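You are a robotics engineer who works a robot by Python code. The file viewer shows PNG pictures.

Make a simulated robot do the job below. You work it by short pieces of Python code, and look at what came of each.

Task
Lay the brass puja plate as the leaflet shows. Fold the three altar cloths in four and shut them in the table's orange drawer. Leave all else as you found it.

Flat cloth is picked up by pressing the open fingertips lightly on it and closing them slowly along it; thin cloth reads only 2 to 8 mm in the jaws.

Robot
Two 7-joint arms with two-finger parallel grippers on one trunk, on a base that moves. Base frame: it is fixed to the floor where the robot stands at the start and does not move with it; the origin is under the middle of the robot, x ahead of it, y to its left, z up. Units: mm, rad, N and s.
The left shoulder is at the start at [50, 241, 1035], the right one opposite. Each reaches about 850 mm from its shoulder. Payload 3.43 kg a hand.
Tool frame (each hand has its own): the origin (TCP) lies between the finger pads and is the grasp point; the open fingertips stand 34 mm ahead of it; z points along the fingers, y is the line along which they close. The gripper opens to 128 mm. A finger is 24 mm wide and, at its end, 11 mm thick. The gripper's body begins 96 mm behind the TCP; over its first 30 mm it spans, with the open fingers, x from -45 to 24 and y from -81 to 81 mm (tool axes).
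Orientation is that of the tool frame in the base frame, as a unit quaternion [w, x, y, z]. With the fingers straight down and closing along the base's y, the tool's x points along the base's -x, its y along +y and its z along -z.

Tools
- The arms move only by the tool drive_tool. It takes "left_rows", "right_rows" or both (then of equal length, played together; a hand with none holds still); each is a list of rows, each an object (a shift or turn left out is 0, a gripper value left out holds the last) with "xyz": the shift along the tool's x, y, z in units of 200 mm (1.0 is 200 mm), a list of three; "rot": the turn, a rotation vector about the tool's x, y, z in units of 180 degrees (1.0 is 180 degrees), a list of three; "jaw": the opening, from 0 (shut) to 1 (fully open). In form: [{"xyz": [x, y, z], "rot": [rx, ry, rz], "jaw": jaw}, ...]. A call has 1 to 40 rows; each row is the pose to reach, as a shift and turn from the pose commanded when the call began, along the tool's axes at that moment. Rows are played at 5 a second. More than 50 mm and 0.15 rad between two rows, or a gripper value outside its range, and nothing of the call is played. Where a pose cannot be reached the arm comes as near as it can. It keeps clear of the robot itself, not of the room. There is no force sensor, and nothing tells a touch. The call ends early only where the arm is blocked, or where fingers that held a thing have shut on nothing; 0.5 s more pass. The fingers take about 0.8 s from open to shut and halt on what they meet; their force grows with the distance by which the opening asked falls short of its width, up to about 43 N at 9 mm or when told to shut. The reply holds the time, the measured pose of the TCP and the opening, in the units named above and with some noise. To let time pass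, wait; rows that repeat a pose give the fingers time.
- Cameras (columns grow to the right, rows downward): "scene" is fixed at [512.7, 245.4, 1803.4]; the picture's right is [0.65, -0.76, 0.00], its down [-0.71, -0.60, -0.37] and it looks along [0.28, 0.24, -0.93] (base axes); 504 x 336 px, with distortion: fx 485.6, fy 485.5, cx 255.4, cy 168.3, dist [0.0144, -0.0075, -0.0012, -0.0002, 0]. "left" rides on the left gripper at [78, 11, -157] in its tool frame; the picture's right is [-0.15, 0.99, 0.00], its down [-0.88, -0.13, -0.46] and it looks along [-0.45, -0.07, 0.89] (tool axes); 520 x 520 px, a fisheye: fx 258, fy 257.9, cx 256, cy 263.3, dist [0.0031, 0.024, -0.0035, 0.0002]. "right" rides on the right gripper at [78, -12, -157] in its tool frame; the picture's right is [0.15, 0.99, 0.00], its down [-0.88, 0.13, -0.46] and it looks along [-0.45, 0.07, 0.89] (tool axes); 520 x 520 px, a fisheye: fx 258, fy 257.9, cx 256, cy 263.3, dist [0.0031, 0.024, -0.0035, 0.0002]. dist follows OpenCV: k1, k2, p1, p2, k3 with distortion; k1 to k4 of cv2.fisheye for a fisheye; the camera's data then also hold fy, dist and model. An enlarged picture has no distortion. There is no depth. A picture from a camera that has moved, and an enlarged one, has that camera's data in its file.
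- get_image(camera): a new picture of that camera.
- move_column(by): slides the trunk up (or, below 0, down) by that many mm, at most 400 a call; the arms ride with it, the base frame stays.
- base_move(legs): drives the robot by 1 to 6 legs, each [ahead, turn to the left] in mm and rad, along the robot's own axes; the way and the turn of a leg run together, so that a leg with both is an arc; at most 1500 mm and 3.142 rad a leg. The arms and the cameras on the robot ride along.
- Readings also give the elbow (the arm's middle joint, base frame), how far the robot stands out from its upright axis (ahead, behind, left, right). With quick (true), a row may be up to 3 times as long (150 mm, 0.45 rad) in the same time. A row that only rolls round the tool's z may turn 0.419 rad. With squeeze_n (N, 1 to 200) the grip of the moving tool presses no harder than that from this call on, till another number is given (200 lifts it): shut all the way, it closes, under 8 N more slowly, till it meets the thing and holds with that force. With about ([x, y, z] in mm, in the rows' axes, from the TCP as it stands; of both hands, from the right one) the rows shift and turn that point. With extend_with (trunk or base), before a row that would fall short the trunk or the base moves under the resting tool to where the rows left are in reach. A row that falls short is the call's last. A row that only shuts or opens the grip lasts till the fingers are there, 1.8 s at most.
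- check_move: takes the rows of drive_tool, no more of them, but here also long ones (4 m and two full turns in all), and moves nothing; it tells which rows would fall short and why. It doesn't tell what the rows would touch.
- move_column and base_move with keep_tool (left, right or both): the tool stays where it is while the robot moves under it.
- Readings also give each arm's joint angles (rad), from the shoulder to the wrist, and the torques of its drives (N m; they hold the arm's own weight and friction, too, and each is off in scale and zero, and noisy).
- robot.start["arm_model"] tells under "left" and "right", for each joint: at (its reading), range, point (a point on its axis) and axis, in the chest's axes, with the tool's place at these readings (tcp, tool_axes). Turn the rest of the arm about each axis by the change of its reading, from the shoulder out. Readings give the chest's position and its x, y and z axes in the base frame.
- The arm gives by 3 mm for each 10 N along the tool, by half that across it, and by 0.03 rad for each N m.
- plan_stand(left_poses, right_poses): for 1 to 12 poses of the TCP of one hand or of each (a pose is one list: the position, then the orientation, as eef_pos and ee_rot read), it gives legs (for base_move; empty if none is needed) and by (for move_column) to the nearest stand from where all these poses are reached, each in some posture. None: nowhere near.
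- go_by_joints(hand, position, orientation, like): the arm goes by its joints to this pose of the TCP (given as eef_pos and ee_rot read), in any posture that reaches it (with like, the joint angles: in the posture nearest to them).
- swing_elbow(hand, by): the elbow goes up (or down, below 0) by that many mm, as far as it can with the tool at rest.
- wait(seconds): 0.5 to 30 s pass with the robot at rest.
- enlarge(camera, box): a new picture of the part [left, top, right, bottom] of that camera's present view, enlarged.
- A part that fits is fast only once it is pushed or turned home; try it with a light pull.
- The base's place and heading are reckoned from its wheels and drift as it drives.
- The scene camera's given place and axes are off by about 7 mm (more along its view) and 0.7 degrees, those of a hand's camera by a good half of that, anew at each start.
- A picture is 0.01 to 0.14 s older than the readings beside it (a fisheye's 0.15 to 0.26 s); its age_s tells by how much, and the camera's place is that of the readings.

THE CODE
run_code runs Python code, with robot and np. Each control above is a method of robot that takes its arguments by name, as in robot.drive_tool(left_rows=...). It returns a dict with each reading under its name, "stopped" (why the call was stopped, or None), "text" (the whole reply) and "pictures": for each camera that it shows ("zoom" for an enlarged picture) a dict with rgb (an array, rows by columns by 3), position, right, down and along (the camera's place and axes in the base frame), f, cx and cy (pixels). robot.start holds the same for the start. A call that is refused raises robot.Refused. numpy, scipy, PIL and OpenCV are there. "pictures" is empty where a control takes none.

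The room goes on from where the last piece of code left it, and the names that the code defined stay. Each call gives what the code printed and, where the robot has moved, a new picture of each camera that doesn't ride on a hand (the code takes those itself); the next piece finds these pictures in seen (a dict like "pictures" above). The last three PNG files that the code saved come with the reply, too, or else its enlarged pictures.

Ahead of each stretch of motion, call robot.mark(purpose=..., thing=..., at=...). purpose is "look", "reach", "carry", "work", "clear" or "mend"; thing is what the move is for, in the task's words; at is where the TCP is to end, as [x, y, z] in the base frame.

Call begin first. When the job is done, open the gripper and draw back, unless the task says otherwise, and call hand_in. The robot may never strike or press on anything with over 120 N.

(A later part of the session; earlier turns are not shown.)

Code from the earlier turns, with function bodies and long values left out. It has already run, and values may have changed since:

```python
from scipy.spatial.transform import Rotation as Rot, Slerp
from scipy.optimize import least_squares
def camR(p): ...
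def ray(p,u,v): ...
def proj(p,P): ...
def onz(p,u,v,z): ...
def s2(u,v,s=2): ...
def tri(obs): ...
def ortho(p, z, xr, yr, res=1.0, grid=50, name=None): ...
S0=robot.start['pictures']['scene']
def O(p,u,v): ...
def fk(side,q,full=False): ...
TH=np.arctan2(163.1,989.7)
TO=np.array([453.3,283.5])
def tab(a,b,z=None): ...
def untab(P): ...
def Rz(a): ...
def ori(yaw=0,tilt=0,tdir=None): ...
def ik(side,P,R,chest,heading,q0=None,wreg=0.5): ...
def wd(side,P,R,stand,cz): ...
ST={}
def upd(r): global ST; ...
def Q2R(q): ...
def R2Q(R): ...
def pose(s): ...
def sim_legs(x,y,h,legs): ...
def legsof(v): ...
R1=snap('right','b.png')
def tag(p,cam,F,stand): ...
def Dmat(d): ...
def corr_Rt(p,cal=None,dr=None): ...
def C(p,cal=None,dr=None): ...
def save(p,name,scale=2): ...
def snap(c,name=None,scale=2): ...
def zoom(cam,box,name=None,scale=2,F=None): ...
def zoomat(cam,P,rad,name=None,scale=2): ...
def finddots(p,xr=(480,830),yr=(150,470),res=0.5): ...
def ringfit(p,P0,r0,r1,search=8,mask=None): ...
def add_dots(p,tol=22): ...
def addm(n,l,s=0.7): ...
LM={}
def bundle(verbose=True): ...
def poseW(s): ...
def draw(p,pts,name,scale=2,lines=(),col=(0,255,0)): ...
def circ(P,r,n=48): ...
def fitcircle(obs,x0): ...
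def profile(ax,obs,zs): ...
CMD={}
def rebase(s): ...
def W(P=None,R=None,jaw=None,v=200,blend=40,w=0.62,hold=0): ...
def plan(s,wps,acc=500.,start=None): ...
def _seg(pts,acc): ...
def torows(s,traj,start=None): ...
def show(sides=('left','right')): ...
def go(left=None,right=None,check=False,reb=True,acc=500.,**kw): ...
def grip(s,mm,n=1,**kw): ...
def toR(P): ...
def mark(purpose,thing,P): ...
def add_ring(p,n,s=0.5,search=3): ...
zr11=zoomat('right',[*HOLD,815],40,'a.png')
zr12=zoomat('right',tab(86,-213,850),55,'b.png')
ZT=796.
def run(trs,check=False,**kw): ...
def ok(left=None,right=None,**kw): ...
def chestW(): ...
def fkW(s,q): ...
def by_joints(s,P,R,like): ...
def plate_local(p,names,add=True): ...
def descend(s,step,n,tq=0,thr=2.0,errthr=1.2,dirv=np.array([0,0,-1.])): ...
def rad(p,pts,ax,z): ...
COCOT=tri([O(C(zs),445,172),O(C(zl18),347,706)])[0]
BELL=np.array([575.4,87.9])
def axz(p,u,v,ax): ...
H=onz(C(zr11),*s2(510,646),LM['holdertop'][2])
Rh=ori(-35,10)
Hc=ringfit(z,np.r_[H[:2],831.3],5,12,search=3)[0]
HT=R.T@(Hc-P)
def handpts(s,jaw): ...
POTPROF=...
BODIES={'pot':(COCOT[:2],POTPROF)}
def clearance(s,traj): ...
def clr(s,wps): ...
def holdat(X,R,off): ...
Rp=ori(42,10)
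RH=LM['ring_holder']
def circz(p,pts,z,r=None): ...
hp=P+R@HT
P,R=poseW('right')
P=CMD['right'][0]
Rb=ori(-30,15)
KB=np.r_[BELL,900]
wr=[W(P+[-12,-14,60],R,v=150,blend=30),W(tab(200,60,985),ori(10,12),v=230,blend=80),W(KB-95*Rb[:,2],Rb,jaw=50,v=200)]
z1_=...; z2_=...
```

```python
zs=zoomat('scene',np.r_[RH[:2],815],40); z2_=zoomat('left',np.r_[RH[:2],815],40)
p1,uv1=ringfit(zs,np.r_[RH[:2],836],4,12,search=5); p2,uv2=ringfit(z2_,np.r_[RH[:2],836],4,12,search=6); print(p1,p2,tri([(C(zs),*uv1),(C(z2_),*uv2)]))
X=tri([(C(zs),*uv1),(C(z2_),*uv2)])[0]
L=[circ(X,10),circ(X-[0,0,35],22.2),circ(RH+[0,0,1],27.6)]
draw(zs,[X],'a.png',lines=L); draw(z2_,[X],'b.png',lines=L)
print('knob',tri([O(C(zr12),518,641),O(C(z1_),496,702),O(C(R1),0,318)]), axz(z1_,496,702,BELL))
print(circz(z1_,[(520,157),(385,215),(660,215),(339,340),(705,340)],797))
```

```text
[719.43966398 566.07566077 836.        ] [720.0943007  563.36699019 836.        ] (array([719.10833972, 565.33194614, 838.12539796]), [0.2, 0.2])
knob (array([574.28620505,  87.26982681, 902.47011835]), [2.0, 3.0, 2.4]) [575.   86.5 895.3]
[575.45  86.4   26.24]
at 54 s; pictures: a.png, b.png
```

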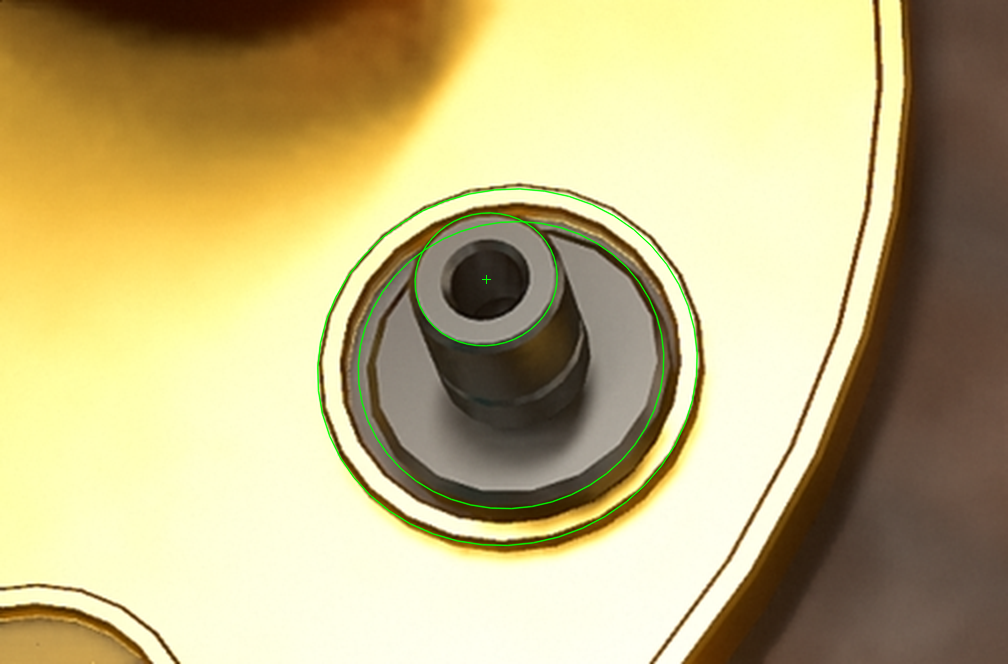

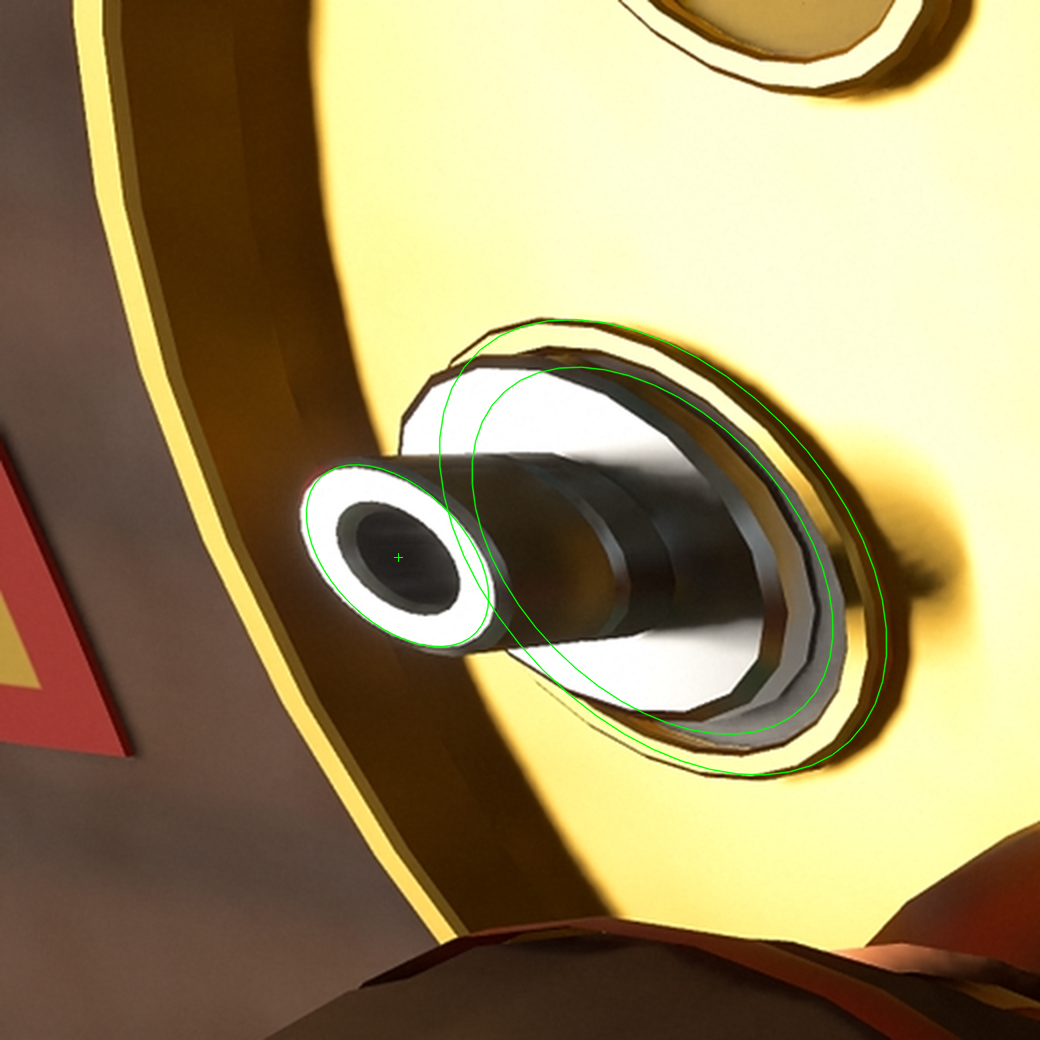

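```python
ax=H[:2]
pts=[(277,500),(290,420),(330,352),(392,300),(470,272),(560,271),(645,298),(712,350),(752,420),(757,500),(740,580),(700,650),(290,585),(330,650)]
for z in (801,802,803,804,805,806): print(z,circz(zr11,pts,z)-[*ax,0])
tp=[(384,640),(635,640),(510,528),(510,765),(420,565),(600,565),(420,728),(600,728)]
print('top',circz(zr11,tp,831.3)-[*ax,0])
sb=[(376,372),(385,425),(417,467),(470,490),(525,491),(580,478),(630,438),(657,385),(660,320),(637,275),(595,245),(385,320)]
lb=[(402,440),(404,420),(440,378),(505,366),(580,388),(660,437),(730,515),(765,600),(760,665),(722,705),(648,712),(560,683)]
for z in (805,807,809): print(z,circz(zs,sb,z),circz(z2_,lb,z))
for z in (833,835,837): print(z,onz(C(zs),*uv1,z).round(1),onz(C(z2_),*uv2,z).round(1))
sr=[(342,370),(510,204),(679,370),(510,521),(392,250),(630,258),(630,478),(390,478)]
lr=[(556,345),(640,373),(730,437),(800,520),(845,620),(838,700),(795,742),(740,753),(660,735)]
for z in (801,803,805): print(z,circz(zs,sr,z),circz(z2_,lr,z))
```

```text
801 [ 0.70094413 -0.6553673  20.7       ]
802 [ 0.32094413 -0.5053673  20.64      ]
803 [-0.05905587 -0.3453673  20.57      ]
804 [-0.43905587 -0.1953673  20.51      ]
805 [-0.80905587 -0.0353673  20.44      ]
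806 [-1.18905587  0.1146327  20.38      ]
top [ 0.21094413 -0.0953673   9.93      ]
805 [719.88 564.37  20.9 ] [720.5  558.23  21.44]
807 [719.47 563.72  20.85] [719.84 559.96  21.33]
809 [719.05 563.08  20.81] [719.18 561.7   21.21]
833 [720. 567. 833.] [721.1 560.5 833. ]
835 [719.6 566.3 835. ] [720.4 562.4 835. ]
837 [719.2 565.7 837. ] [719.7 564.3 837. ]
801 [719.46 566.11  24.58] [720.81 562.69  24.31]
803 [719.05 565.47  24.53] [720.15 564.38  24.18]
805 [718.64 564.82  24.48] [719.5  566.08  24.06]
at 54 s; pictures: none, as the robot has not moved
```

```python
B2=circz(z1_,[(520,157),(385,215),(660,215),(339,340),(705,340)],796.5)[:2]
K=axz(z1_,496,702,B2); print(B2,K, rad(z1_,[(419,702),(574,702)],K[:2],K[2]))
RB=LM['ring_bell']; Rp=ori(35,15)
wr=[W(K-22*Rb[:,2],Rb,jaw=40,v=110,blend=0),W(K+[0,10,50]-22*Rb[:,2],Rb),W(tab(190,330,965)-22*Rp[:,2],ori(25,15)),W(np.r_[RB[:2],950]-22*Rp[:,2],Rp),W(np.r_[RB[:2],902]-22*Rp[:,2],Rp)]
clr('right',wr)
if ok(right=wr):
    go(right=wr[:1]); grip('right',0,squeeze_n=25)
    z=zoomat('right',np.r_[B2,850],45,'a.png')
```

```text
[575.65  86.34] [575.7  86.3 894.2] [8.6, 8.8]
right {'pot': (36, 25), 'leaflet': (298, 25), 'table': (83.5, 4)}
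26 rows; right hand would fall short: row 24, 25, 26 (row 24: the arm would meet the robot's body; short by 23.0 mm and 0.017 rad; no clear posture reaches the last pose from here; it does with the tool turned by [0.262, 0.0, 0.052] rad about the base axes; with extend_with the robot looks for a place from which the rows are in reach)
at 54 s; pictures: scene
```

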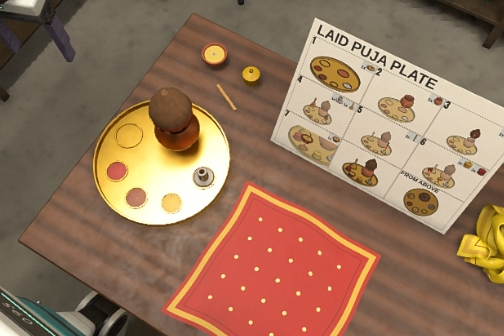

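```python
for tl,yw in [(25,40),(28,45),(32,45),(35,50)]:
    Rb=ori(-30,tl); Rp=ori(yw,tl)
    wr=[W(K-22*Rb[:,2],Rb,jaw=40,v=110,blend=0),W(K+[0,10,50]-22*Rb[:,2],Rb),W(tab(200,320,965)-22*Rp[:,2],ori(yw-10,tl)),W(np.r_[RB[:2],950]-22*Rp[:,2],Rp),W(np.r_[RB[:2],898]-22*Rp[:,2],Rp)]
    print(tl,yw); clr('right',wr); ok(right=wr)
```

```text
25 40
right {'pot': (32, 25), 'leaflet': (292, 25), 'table': (82.3, 4)}
26 rows; right hand would fall short: row 8, 9, 10, 11, 12, 13, 14, 15, 16, 17, 18, 19, 20, 21, 22 (row 8: joint 4 at its end (1 is at the shoulder); short by 40.0 mm and 0.07 rad; another posture of the arm reaches the last pose; with extend_with the robot looks for a place from which the rows are in reach)
28 45
right {'pot': (29, 25), 'leaflet': (284, 25), 'table': (82.0, 4)}
26 rows; right hand would fall short: row 5, 6, 7, 8, 9, 10, 11, 12, 13, 14, 15, 16, 17, 18, 19, 20, 21, 22, 23, 24, 25 (row 5: joint 4 at its end (1 is at the shoulder); short by 7.0 mm and 0.017 rad; another posture of the arm reaches the last pose; with extend_with the robot looks for a place from which the rows are in reach)
32 45
right {'pot': (29, 25), 'leaflet': (283, 25), 'table': (81.7, 4)}
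26 rows; right hand would fall short: row 4, 5, 6, 7, 8, 9, 10, 11, 12, 13, 14, 15, 16, 17, 18, 19, 20, 21, 22, 23, 24, 25, 26 (row 4: joint 4 at its end (1 is at the shoulder); short by 18.0 mm and 0.07 rad; another posture of the arm reaches the last pose; with extend_with the robot looks for a place from which the rows are in reach)
35 50
right {'pot': (25, 25), 'leaflet': (274, 25), 'table': (81.5, 4)}
26 rows; right hand would fall short: row 3, 4, 5, 6, 7, 8, 9, 10, 11, 12, 13, 14, 15, 16, 17, 18, 19, 20, 21, 22, 23, 24, 25, 26 (row 3: joint 4 at its end (1 is at the shoulder); short by 9.0 mm and 0.035 rad; another posture of the arm reaches the last pose; with extend_with the robot looks for a place from which the rows are in reach)
at 54 s; pictures: scene
```

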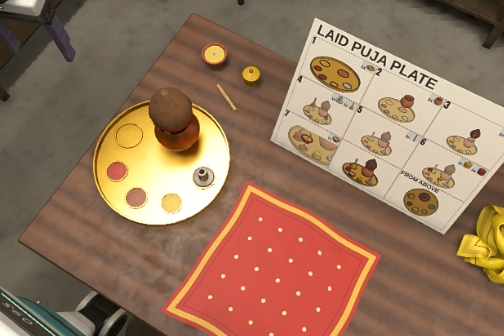

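```python
tl=26; Rb=ori(-15,tl); Rp=ori(42,tl)
def bellpath(Kc,off,zend):
    Ra,Rm=ori(-10,tl),ori(15,tl)
    return [W(holdat(Kc+[25,0,45],Rb,off),Rb,v=130,blend=25),W(holdat(tab(260,-110,975),Ra,off),Ra,v=200,blend=90),W(holdat(tab(265,170,975),Rm,off),Rm,v=200,blend=60),
      W(holdat(tab(232,335,965),ori(35,tl),off),ori(35,tl),v=180,blend=50),W(holdat(np.r_[RB[:2],948],Rp,off),Rp,v=130,blend=20),W(holdat(np.r_[RB[:2],zend],Rp,off),Rp,v=70)]
wg=[W(K-65*Rb[:,2],Rb,jaw=40,v=110,blend=15),W(K-22*Rb[:,2],Rb,v=100,blend=0)]
wr=wg+bellpath(K,np.array([0,0,22.]),898)
clr('right',wr)
if ok(right=wr):
    mark('reach','bell',K-22*Rb[:,2]); go(right=wg); grip('right',0,squeeze_n=25)
    z=zoomat('right',np.r_[B2,850],45,'a.png')
```

```text
right {'pot': (31, 31), 'leaflet': (241, 18), 'table': (82.2, 5)}
32 rows; every row is in reach
t 55.4 6 rows
right tab [  79.7 -212.1  913.2] err [-0.3  0.   0.8] rot err 0.0044 open 40.1 q [2.0, 2.06, -1.96, 2.45, -1.97, 1.34, -2.51] elb [-297. -275. 1086.]
t 57.1 1 rows
right tab [  79.2 -212.7  913.4] err [0.  0.7 0.6] rot err 0.0054 open 16.3 q [1.99, 2.06, -1.96, 2.45, -1.97, 1.34, -2.51] elb [-299. -274. 1086.]
at 57 s; pictures: scene, a.png
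```

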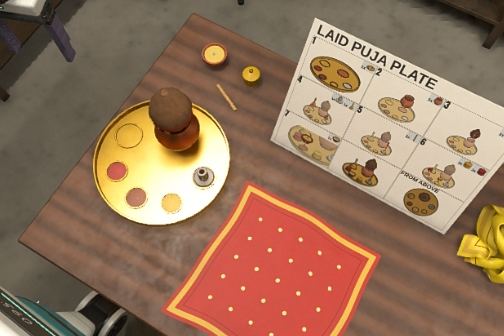

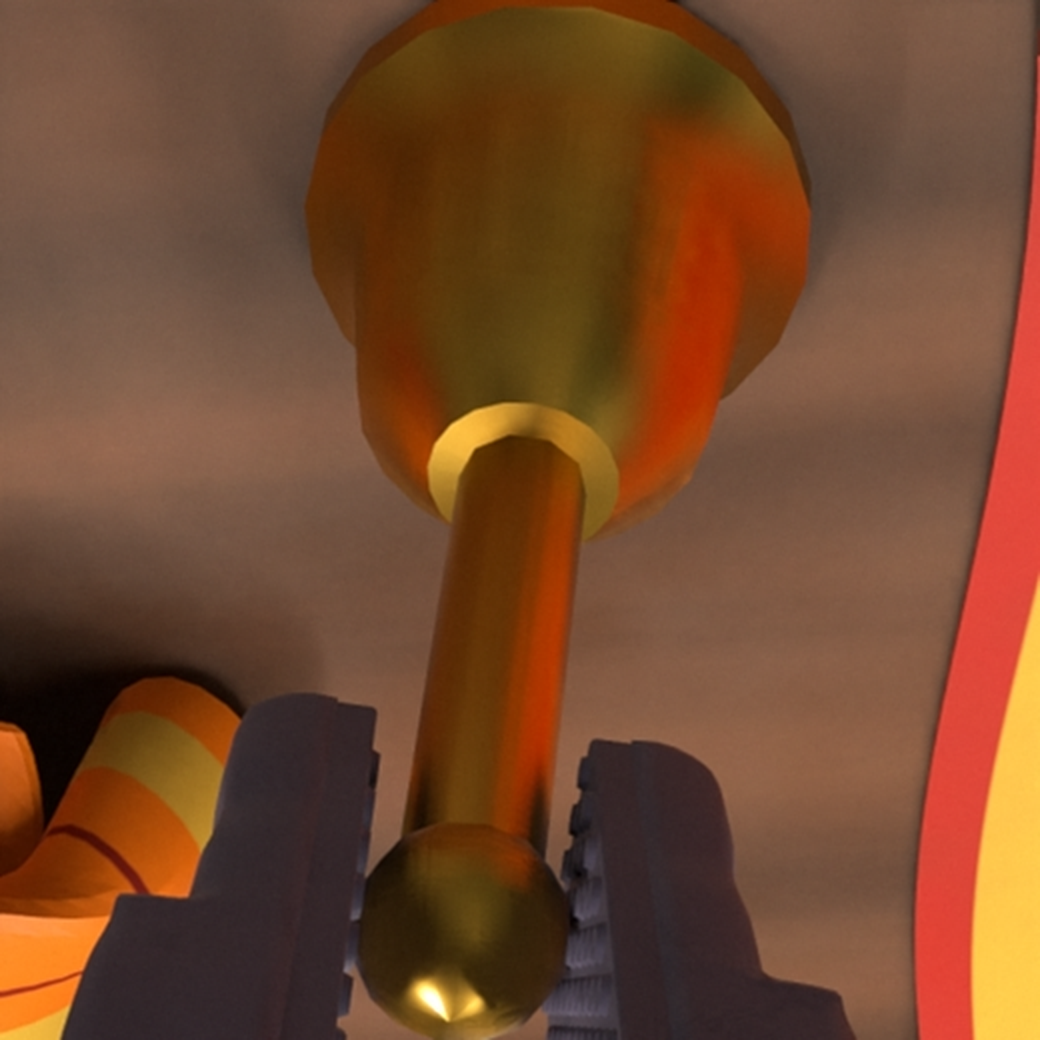

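```python
P,R=poseW('right'); Kc=onz(C(z),*s2(465,933),K[2]); KT=R.T@(Kc-P); print(Kc,KT,circz(z,[(305,210),(812,215),(400,35),(720,38),(560,6),(340,90),(780,105)],800))
Rp=Rz(np.radians(42+15))@R; Rb=R.copy()
wr=bellpath(Kc,KT,906.5)
mark('carry','bell',holdat(np.r_[RB[:2],898],Rp,KT))
go(right=wr,acc=400)
z1_=zoomat('right',np.r_[RB[:2],805],42,'a.png'); zs=zoomat('scene',np.r_[RB[:2],815],45,'b.png'); z2_=zoomat('left',np.r_[RB[:2],808],42,'c.png')
```

```text
[578.05335033  84.99539094 894.2       ] [-2.43479756 -0.2488132  22.56144402] [577.37  87.63  26.6 ]
t 62.7 26 rows
right tab [295.9 428.7 925.9] err [ 2.6 -0.6 -0.2] rot err 0.0077 open 16.3 q [1.7, -0.23, -1.75, 1.19, -1.68, 1.06, -2.44] elb [ 138.   69. 1179.]
at 63 s; pictures: scene, a.png, b.png, c.png
```

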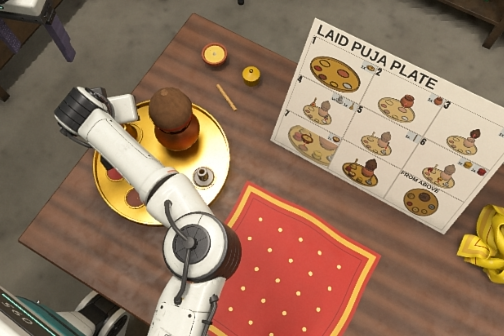

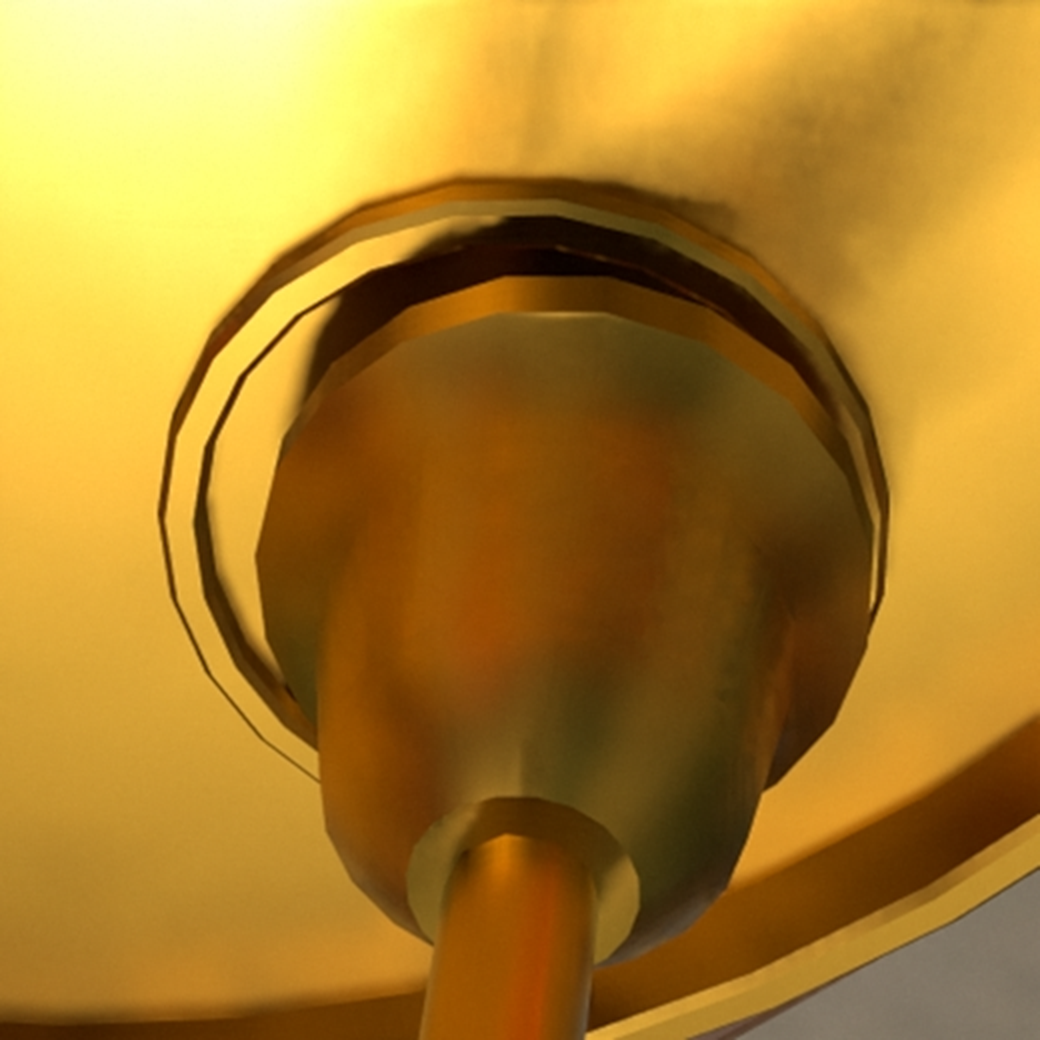

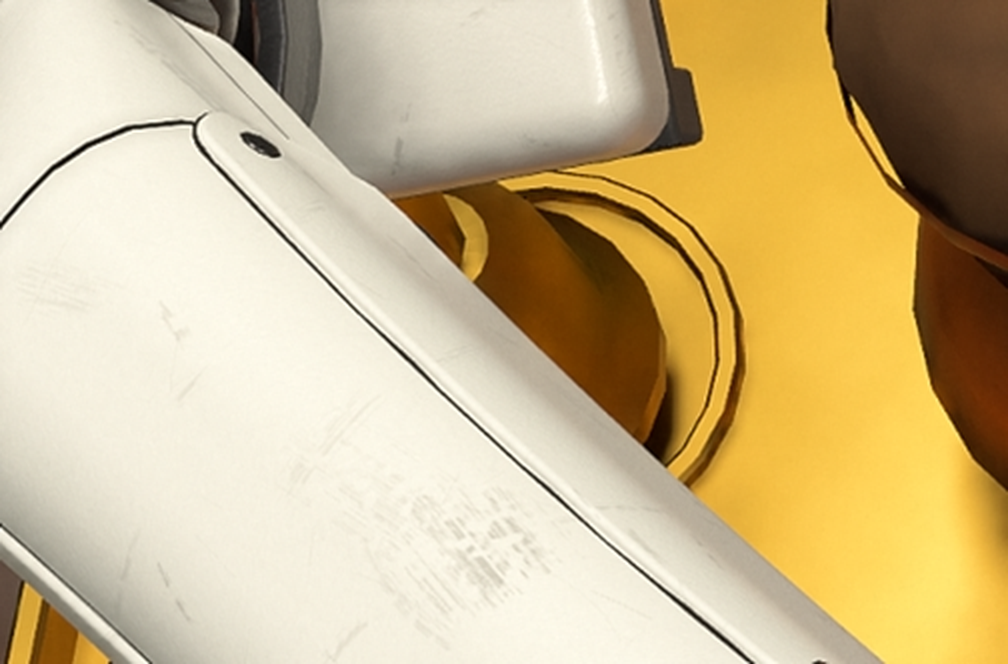

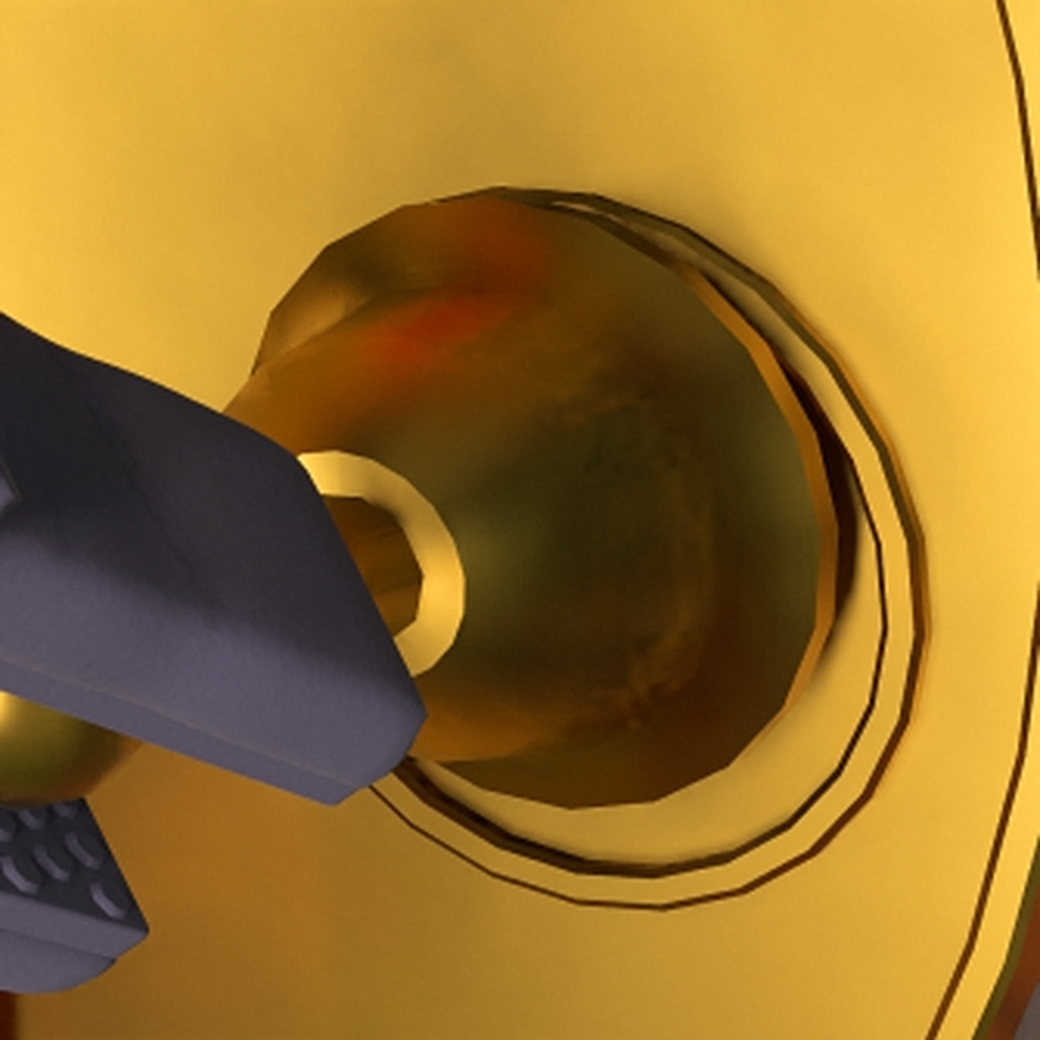

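```python
def offset2(views,zr,zb,rr=None,rb=None):
    """views: (pic, ring pts, base pts). returns ring - base in xy with free height difference"""
    cs=[circz(p,rp,zr,rr)[:2] for p,rp,bp in views]
    def f(x):
        out=[]
        for (p,rp,bp),c0 in zip(views,cs):
            X=np.array([onz(C(p),*s2(u,v),x[2]) for u,v in bp]); out+=list(np.hypot(*(X[:,:2]-(c0-x[:2])).T)-x[3])
        return np.r_[out,(x[2]-zb)*0.15]
    s=least_squares(f,[0,0,zb,rb or 25]); print('rings',cs,'fit',s.x.round(2),'res',np.abs(s.fun).max().round(2)); return s.x
V=[(z1_,[(166,515),(176,440),(215,355),(275,292),(360,241),(460,216),(555,216),(660,243),(750,295),(822,370),(868,450),(882,520),(176,595),(212,668),(262,737)],[(256,556),(282,455),(330,392),(405,342),(510,314),(605,314),(705,345),(785,395),(842,465),(872,545),(868,640),(835,720),(268,645)]),
   (z2_,[(590,198),(680,237),(755,290),(822,362),(872,450),(908,545),(917,640),(900,725),(865,795),(815,850),(745,888),(660,906),(575,898),(490,872),(410,822)],[(500,190),(405,207),(328,246),(270,315),(595,222),(680,275),(748,345),(797,435),(819,530),(815,625),(785,705),(730,765),(660,800),(572,808),(480,790)])]
x=offset2(V,804,812)
```

```text
rings [array([686.39, 764.66]), array([686.46, 763.45])] fit [  5.59   0.99 815.33  26.11] res 0.6
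at 63 s; pictures: none, as the robot has not moved
```

```python
P,R=poseW('right'); PT=P+[x[0],x[1],0]
go(right=[W(PT+[0,0,-4],R,v=25)])
z1_=zoomat('right',np.r_[RB[:2],805],42,'a.png'); z2_=zoomat('left',np.r_[RB[:2],808],42,'c.png'); print(poseW('right')[0]-PT, ST['right_joint torques'])
```

```text
t 63.4 2 rows
right tab [302.4 428.5 922.1] err [-0.8  0.2 -0.2] rot err 0.0 open 16.3 q [1.68, -0.24, -1.76, 1.16, -1.67, 1.05, -2.47] elb [ 137.   71. 1175.]
[ 0.80385067 -0.1765857  -3.8       ] [14.13, 1.72, 6.26, -0.94, -0.25, -0.51, 0.02]
at 63 s; pictures: scene, a.png, c.png
```

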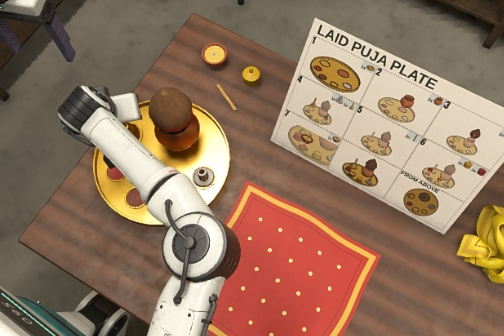

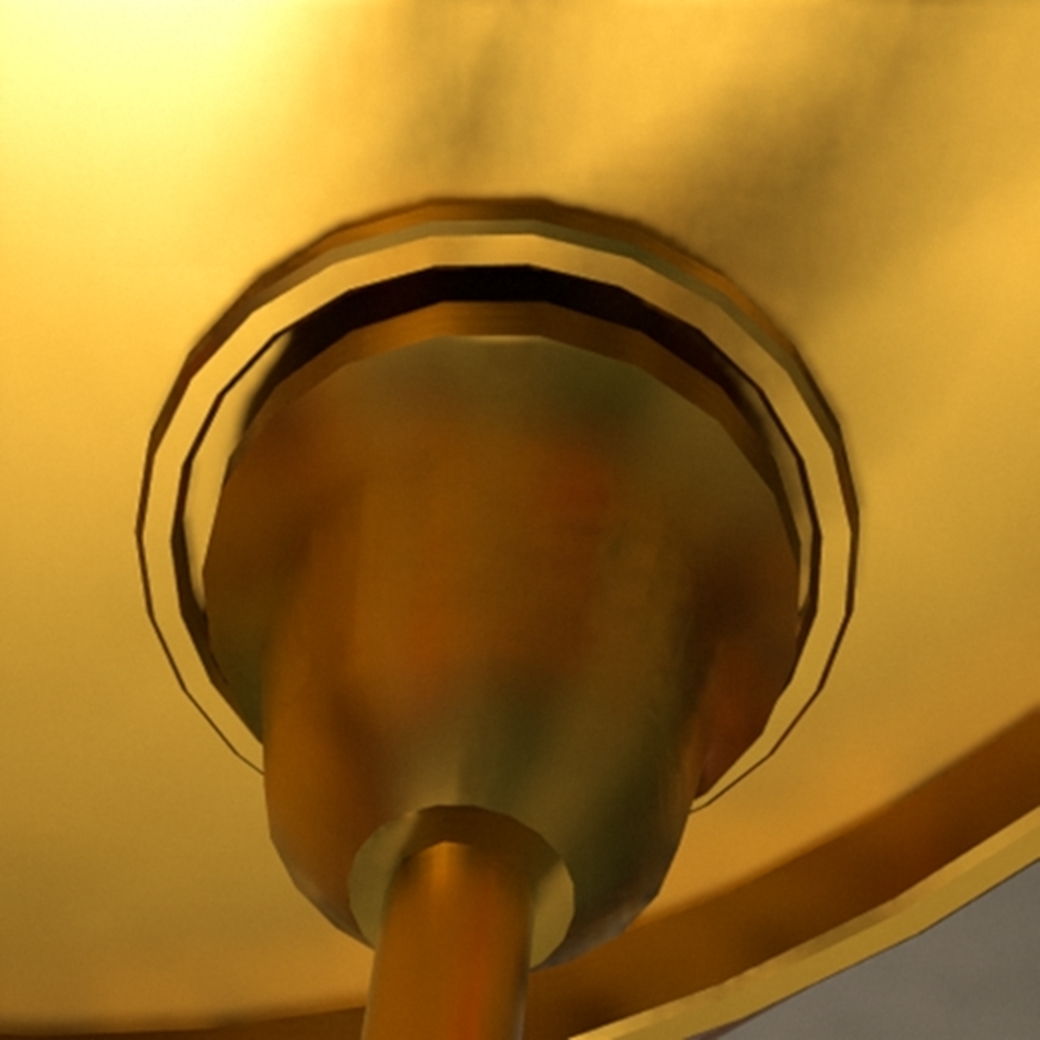

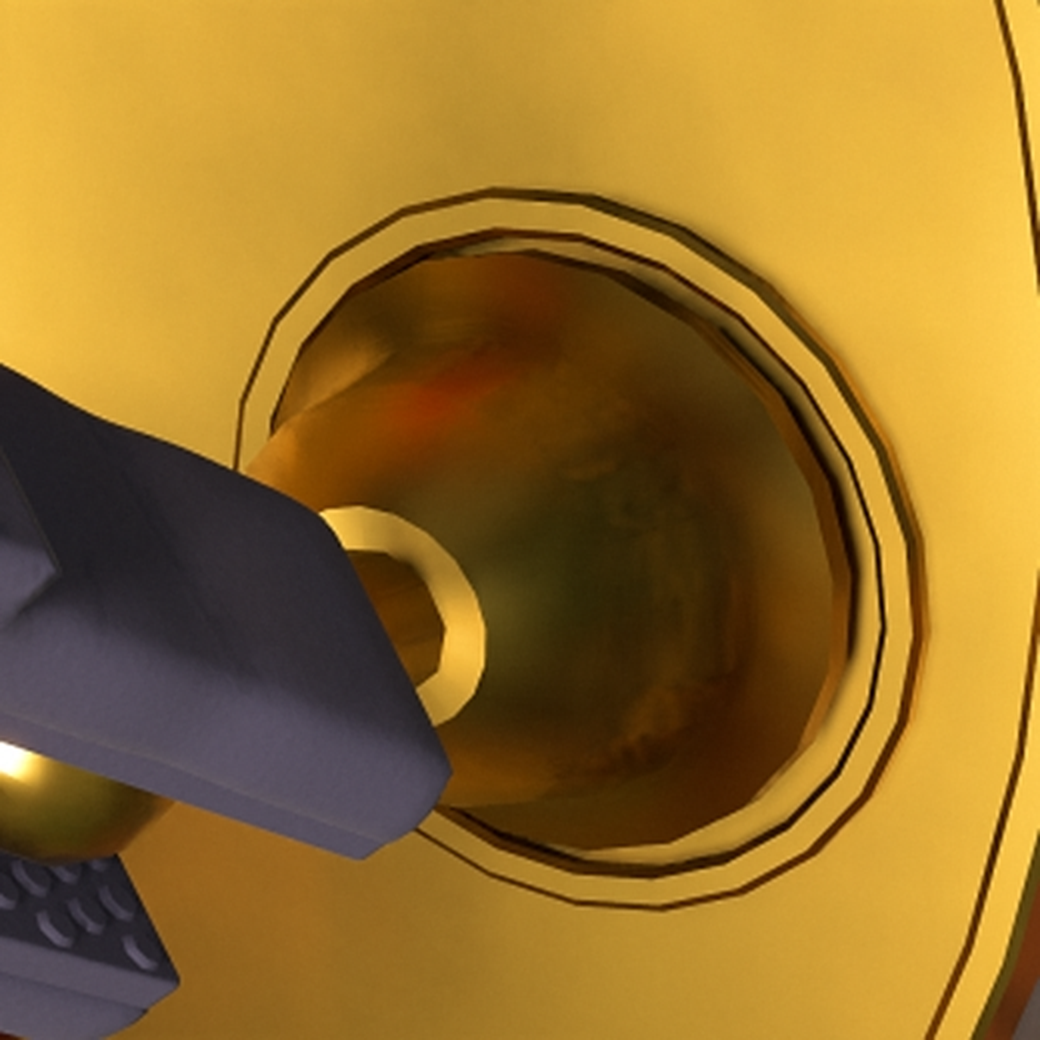

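```python
P,R=poseW('right')
go(right=[W(P+[0,0,-6],R,v=20)]); print(ST['right_joint torques'])
z1_=zoomat('right',np.r_[RB[:2],805],42,'a.png',1); z2_=zoomat('left',np.r_[RB[:2],808],42,'c.png',1)
```

```text
t 64.1 2 rows
right tab [302.8 428.6 917.3] err [-0.4 -0.2 -1.2] rot err 0.0 open 16.3 q [1.67, -0.24, -1.76, 1.16, -1.68, 1.04, -2.46] elb [ 138.   72. 1172.]
[13.74, 0.95, 5.54, -0.69, -0.33, -0.4, 0.11]
at 64 s; pictures: scene, a.png, c.png
```

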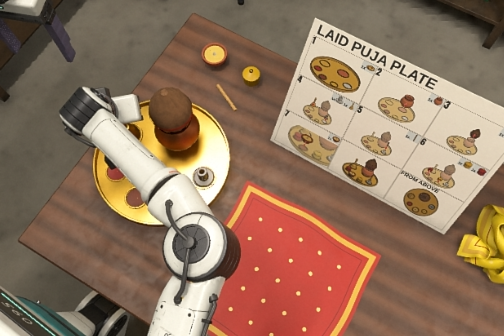

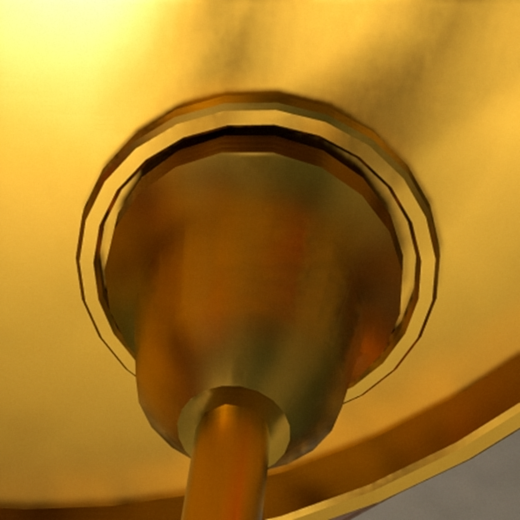

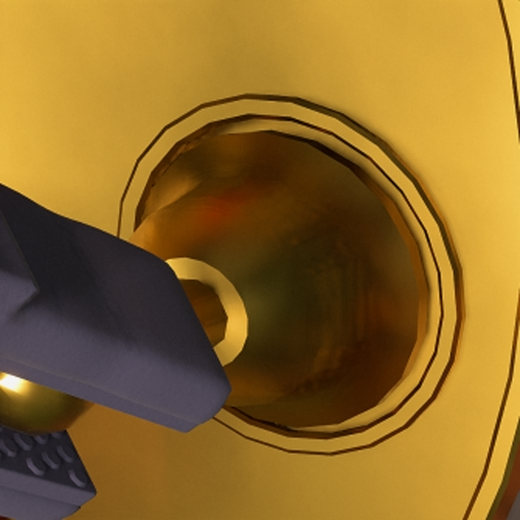

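```python
mark('clear','bell',P-45*R[:,2]); grip('right',42)
P,R=CMD['right']; Rf=ori(8,26); G=np.array([718.9,565.3,828.])
BODIES['bell']=(RB[:2],np.array([(800,26),(815,20),(840,15),(845,6),(890,6),(898,9),(907,5)],float))
wr=[W(P-48*R[:,2],R,v=130,blend=25),W(tab(225,300,965),ori(25,26),v=200,blend=50),W(G-85*Rf[:,2],Rf,v=160,blend=20),W(G-52*Rf[:,2],Rf,v=100)]
clr('right',wr+[W(G-25*Rf[:,2],Rf)])
if ok(right=wr+[W(G-25*Rf[:,2],Rf)]):
    mark('mend','incense holder',G-25*Rf[:,2]); go(right=wr)
    z1_=zoomat('right',np.r_[RH[:2],815],42,'a.png'); z2_=zoomat('left',np.r_[RB[:2],808],42,'c.png',1)
```

```text
t 64.8 1 rows
right tab [302.8 428.5 916.1] err [-0.4 -0.1  0. ] rot err 0.0 open 42.2 q [1.67, -0.24, -1.76, 1.16, -1.68, 1.04, -2.46] elb [ 138.   72. 1172.]
right {'pot': (24, 2), 'bell': (14, 0), 'leaflet': (147, 10), 'table': (18.7, 10)}
11 rows; every row is in reach
t 67.5 10 rows
right tab [284.6 231.8 875.3] err [ 0.8 -0.  -0.6] rot err 0.0059 open 42.2 q [1.74, 0.21, -1.94, 1.77, -1.94, 1.13, -1.65] elb [ 137.  -67. 1190.]
at 67 s; pictures: scene, a.png, c.png
```

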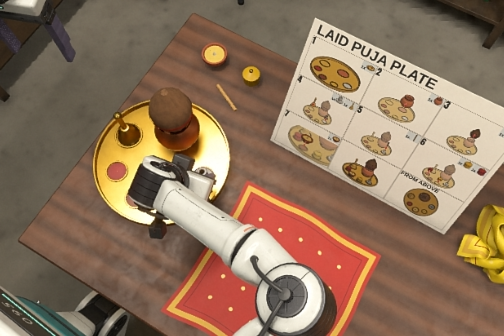

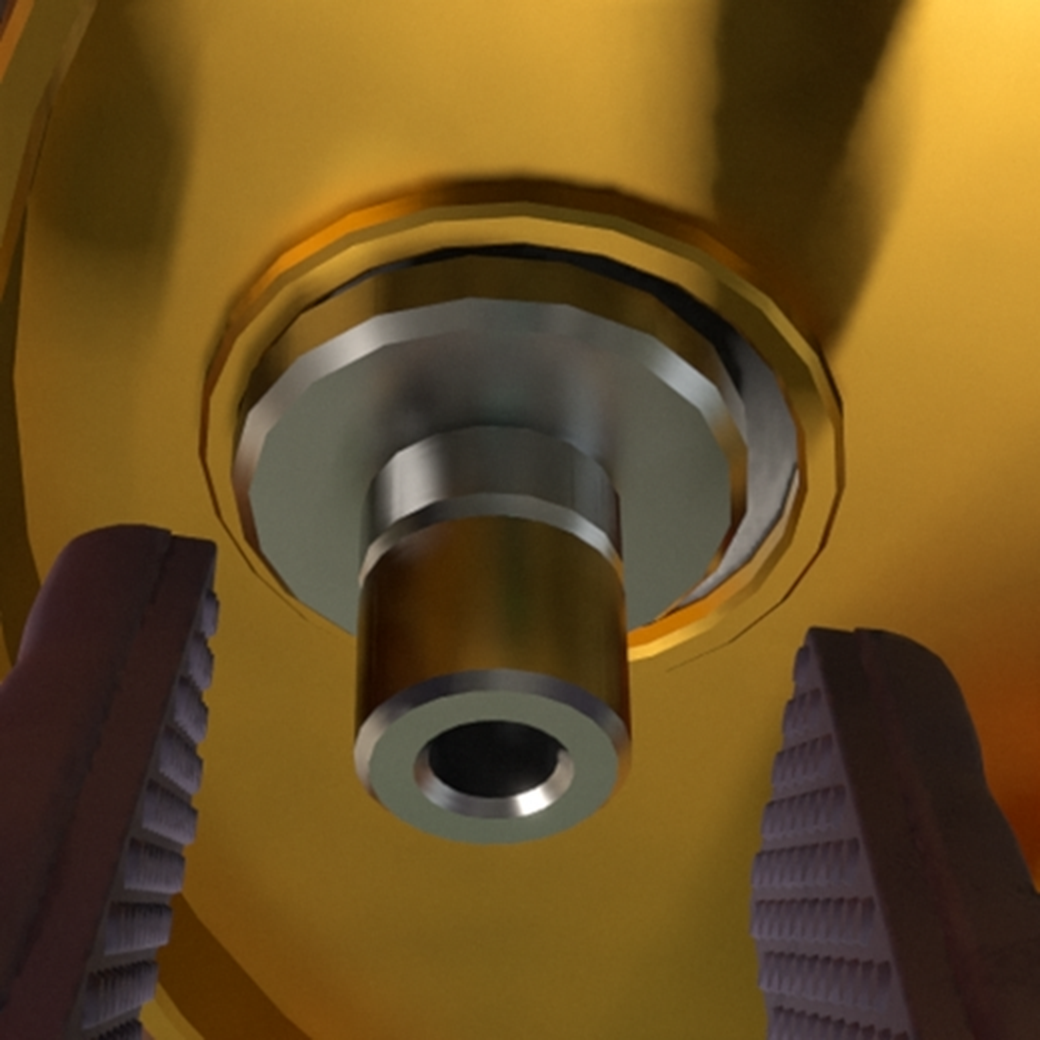

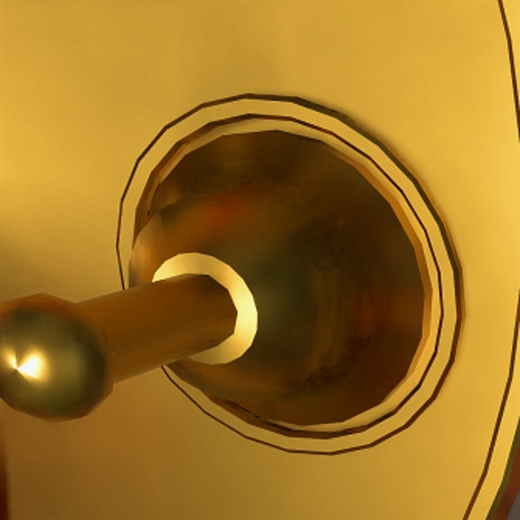

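```python
c_=circz(z1_,[(204,460),(212,395),(245,330),(298,280),(365,240),(445,219),(530,216),(615,228),(695,260),(765,312),(815,375),(836,440),(828,520),(785,595),(218,520),(250,575)],804); print(c_, onz(C(z1_),*s2(494,768),838.))
P,R=poseW('right'); G=np.r_[c_[:2],828.]
Ht=onz(C(z1_),*s2(494,768),838.)
go(right=[W(G-25*R[:,2],R,v=70)])
grip('right',0,squeeze_n=12)
z1_=zoomat('right',np.r_[RH[:2],815],42,'a.png',1)
```

```text
[722.11 567.06  27.65] [721.87864802 567.05978306 838.        ]
t 68.6 3 rows
right tab [300.5 234.6 850.5] err [ 0.1 -0.1  0. ] rot err 0.0 open 42.2 q [1.69, 0.18, -1.96, 1.68, -1.97, 1.09, -1.68] elb [ 141.  -58. 1173.]
t 70.5 1 rows
right tab [300.5 234.5 850. ] err [0.1 0.  0.5] rot err 0.002 open 21.1 q [1.69, 0.18, -1.96, 1.68, -1.97, 1.09, -1.68] elb [ 141.  -58. 1173.]
at 71 s; pictures: scene, a.png
```

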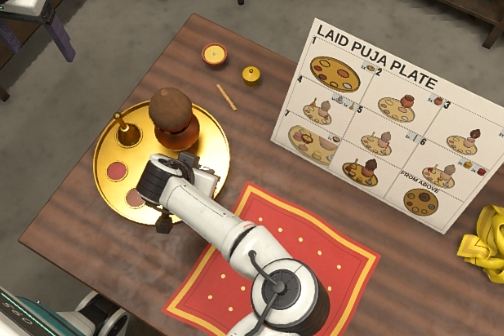

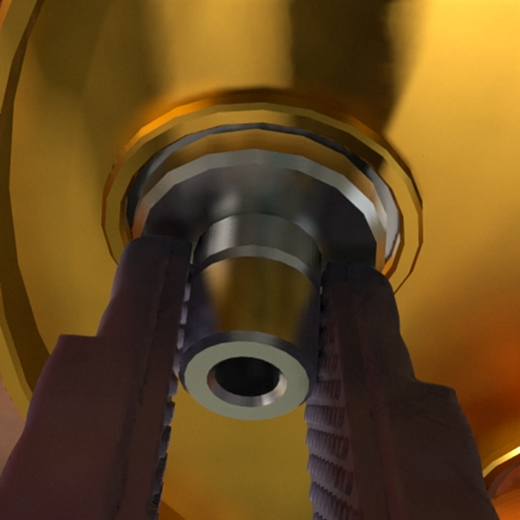

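```python
P,R=poseW('right'); go(right=[W(P+[0,0,-2.5],R,v=15)])
mark('clear','incense holder',P-50*R[:,2]); grip('right',44)
z1_=zoomat('right',np.r_[RH[:2],815],42,'a.png',1)
P,R=CMD['right']
RED=LM['redknob'][:2].copy(); Rr=ori(-35,20); 
wr=[W(P-55*R[:,2],R,v=130,blend=25),W(tab(260,60,930),ori(0,22),v=230,blend=80),W(tab(190,-200,930),ori(-25,20),v=230,blend=80),W(np.r_[RED,818]-105*Rr[:,2],Rr,jaw=66,v=200)]
clr('right',wr); ok(right=wr)
```

```text
t 70.9 1 rows
right tab [300.4 234.5 850. ] err [ 0.1  0.  -2.5] rot err 0.0019 open 21.1 q [1.69, 0.18, -1.96, 1.68, -1.98, 1.09, -1.68] elb [ 141.  -58. 1173.]
t 71.7 1 rows
right tab [300.5 234.6 847.8] err [ 0.  -0.1 -0.3] rot err 0.0 open 44.2 q [1.68, 0.18, -1.97, 1.68, -1.98, 1.09, -1.68] elb [ 141.  -58. 1172.]
right {'pot': (36, 0), 'bell': (136, 0), 'leaflet': (153, 0), 'table': (31.7, 0)}
17 rows; every row is in reach
at 72 s; pictures: scene, a.png
```

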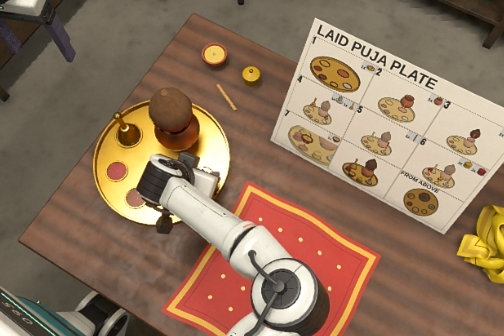

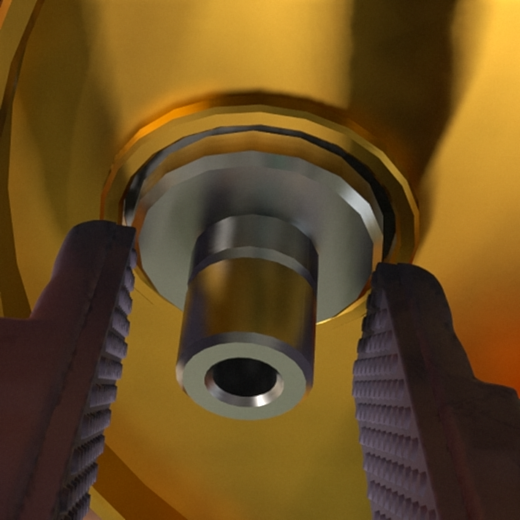

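```python
def emu(s,wps,stand,dz=0,verbose=False):
    c,h=chestW(); c2=tab(stand[0],stand[1],c[2]+dz); h2=TH+np.radians(stand[2]); Rr_=Rz(h-h2)
    w2=[]
    for w in wps:
        w=dict(w)
        if w['P'] is not None: w['P']=Rr_@(w['P']-c2)+c
        if w['R'] is not None: w['R']=Rr_@w['R']
        w2.append(w)
    rebase(s); tr=plan(s,w2); n=len(tr); step=int(np.ceil(n/40)); idx=list(range(n-1,-1,-step))[::-1]
    t=robot.check_move(**{s+'_rows':torows(s,[tr[i] for i in idx])})['text']
    return '%d/%d '%(len(idx),n)+t.replace('(1 is at the shoulder)','').replace('; with extend_with the robot looks for a place from which the rows are in reach','')[:230]
SL=LM['stickL'].copy(); SR=LM['stickR'].copy(); SL[2]=SR[2]=799.5
sd=(SR-SL)/np.linalg.norm(SR-SL); sang=np.degrees(np.arctan2(sd[1],sd[0])-TH); print(sang,np.linalg.norm(SR-SL))
HTOP=np.array([719.0,565.5,835.5])
def stickpath(phi,lam):
    Rk=ori(sang+180,phi,sang); G=SL+14*sd; Pk=G-27*Rk[:,2]+[0,0,6]
    Rl=ori(lam,90-phi); G2=HTOP+[0,0,66]; Pl=G2-27*Rl[:,2]
    Rm=Slerp([0,1],Rot.from_matrix([Rk,Rl]))(0.5).as_matrix()
    return [W(tab(500,440,1040),Rk,jaw=30,blend=40),W(Pk+[0,0,70],Rk),W(Pk,Rk,blend=0),W(Pk+[0,0,70],Rk),W(tab(470,470,1030),Rk),W(tab(330,480,1060),ori(40,0)),W(tab(230,330,1000),ori(lam,40)),W(Pl+[0,0,25],Rl),W(Pl-[0,0,25],Rl)]
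for h in(-35,-45):
    for phi in(25,35,45):
        w=stickpath(phi,0); print(h,phi,emu('left',w[:4],(-206,249,h)))
```

```text
-116.65457856323319 79.84359154965794
-35 25 22/22 every row is in reach
-35 35 23/23 left hand would fall short: row 17, 18, 19, 20, 21, 22 (row 17: the arm is stretched; short by 20.0 mm and 0.0 rad; the last pose is in reach with the trunk moved by -50.0 mm)
-35 45 24/24 left hand would fall short: row 12, 13, 14, 15, 16, 17, 18, 19, 20, 21, 22, 23, 24 (row 12: joint 5, 6 at its end ; short by 9.0 mm and 0.052 rad; no clear posture reaches the last pose from here; it does with the base 100.0 mm ah
-45 25 24/24 every row is in reach
-45 35 24/24 every row is in reach
-45 45 25/25 left hand would fall short: row 19, 20, 21, 22, 23, 24 (row 19: the arm is stretched; short by 29.0 mm and 0.0 rad; the last pose is in reach with the trunk moved by -50.0 mm)
at 72 s; pictures: scene
```

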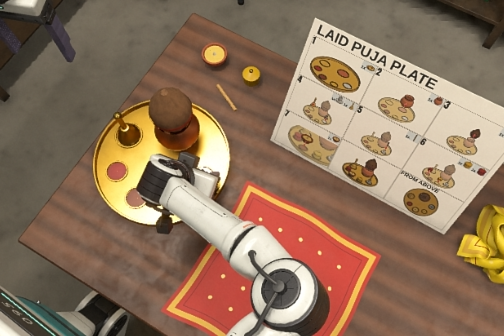

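```python
for h in(-35,-42):
    for phi in(25,32):
        for lam in(-30,-10,10):
            w=stickpath(phi,lam); print(h,phi,lam,emu('left',w,(-206,249,h)))
YB=LM['yknob'][:2].copy(); LP=LM['wick'][:2].copy()
for h in(-35,-42):
    for tl in(10,18):
        Ry=ori(-25,tl); w=[W(tab(500,440,1040),Ry),W(np.r_[YB,900]-25*Ry[:,2],Ry),W(np.r_[YB,815]-25*Ry[:,2],Ry,blend=0),W(np.r_[YB,900]-25*Ry[:,2],Ry)]
        print('yellow',h,tl,emu('left',w,(-206,249,h)))
```

```text
-35 25 -30 23/46 left hand would fall short: row 19, 20, 21, 22, 23 (row 19: joint 4 at its end ; short by 32.0 mm and 0.227 rad; the last pose is in reach with the trunk moved by 50.0 mm)
-35 25 -10 22/44 left hand would fall short: row 18, 19, 20, 21, 22 (row 18: joint 4 at its end ; short by 22.0 mm and 0.122 rad; another posture of the arm reaches the last pose)
-35 25 10 21/42 left hand would fall short: row 18, 19, 20, 21 (row 18: joint 4, 6 at its end ; short by 54.0 mm and 0.244 rad; another posture of the arm reaches the last pose)
-35 32 -30 24/48 left hand would fall short: row 9, 20, 21, 22, 23, 24 (row 9: the arm is stretched; short by 12.0 mm and 0.0 rad; the last pose is in reach with the trunk moved by 50.0 mm)
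-35 32 -10 23/45 left hand would fall short: row 10, 19, 20, 21, 22, 23 (row 10: the arm is stretched; short by 24.0 mm and 0.0 rad; the last pose is in reach with the trunk moved by 50.0 mm)
-35 32 10 22/44 left hand would fall short: row 9, 19, 20, 21, 22 (row 9: the arm is stretched; short by 12.0 mm and 0.0 rad; another posture of the arm reaches the last pose)
-42 25 -30 24/47 left hand would fall short: row 19, 20, 21, 22, 23, 24 (row 19: joint 4 at its end ; short by 9.0 mm and 0.07 rad; the last pose is in reach with the trunk moved by 50.0 mm)
-42 25 -10 23/45 left hand would fall short: row 19, 20, 21, 22, 23 (row 19: joint 4 at its end ; short by 35.0 mm and 0.192 rad; the last pose is in reach with the trunk moved by 50.0 mm)
-42 25 10 22/43 left hand would fall short: row 18, 19, 20, 21, 22 (row 18: joint 4 at its end ; short by 16.0 mm and 0.07 rad; another posture of the arm reaches the last pose)
-42 32 -30 25/49 left hand would fall short: row 20, 21, 22, 23, 24, 25 (row 20: joint 4 at its end ; short by 5.0 mm and 0.035 rad; no clear posture reaches the last pose from here; it does with the base -100.0 mm ahead and 0.0 to the left; it do
-42 32 -10 23/46 left hand would fall short: row 19, 20, 21, 22, 23 (row 19: joint 4 at its end ; short by 22.0 mm and 0.122 rad; the last pose is in reach with the trunk moved by 50.0 mm)
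-42 32 10 23/45 left hand would fall short: row 19, 20, 21, 22, 23 (row 19: joint 4 at its end ; short by 10.0 mm and 0.052 rad; another posture of the arm reaches the last pose)
yellow -35 10 17/17 every row is in reach
yellow -35 18 17/17 every row is in reach
yellow -42 10 19/19 every row is in reach
yellow -42 18 19/19 every row is in reach
at 72 s; pictures: scene
```

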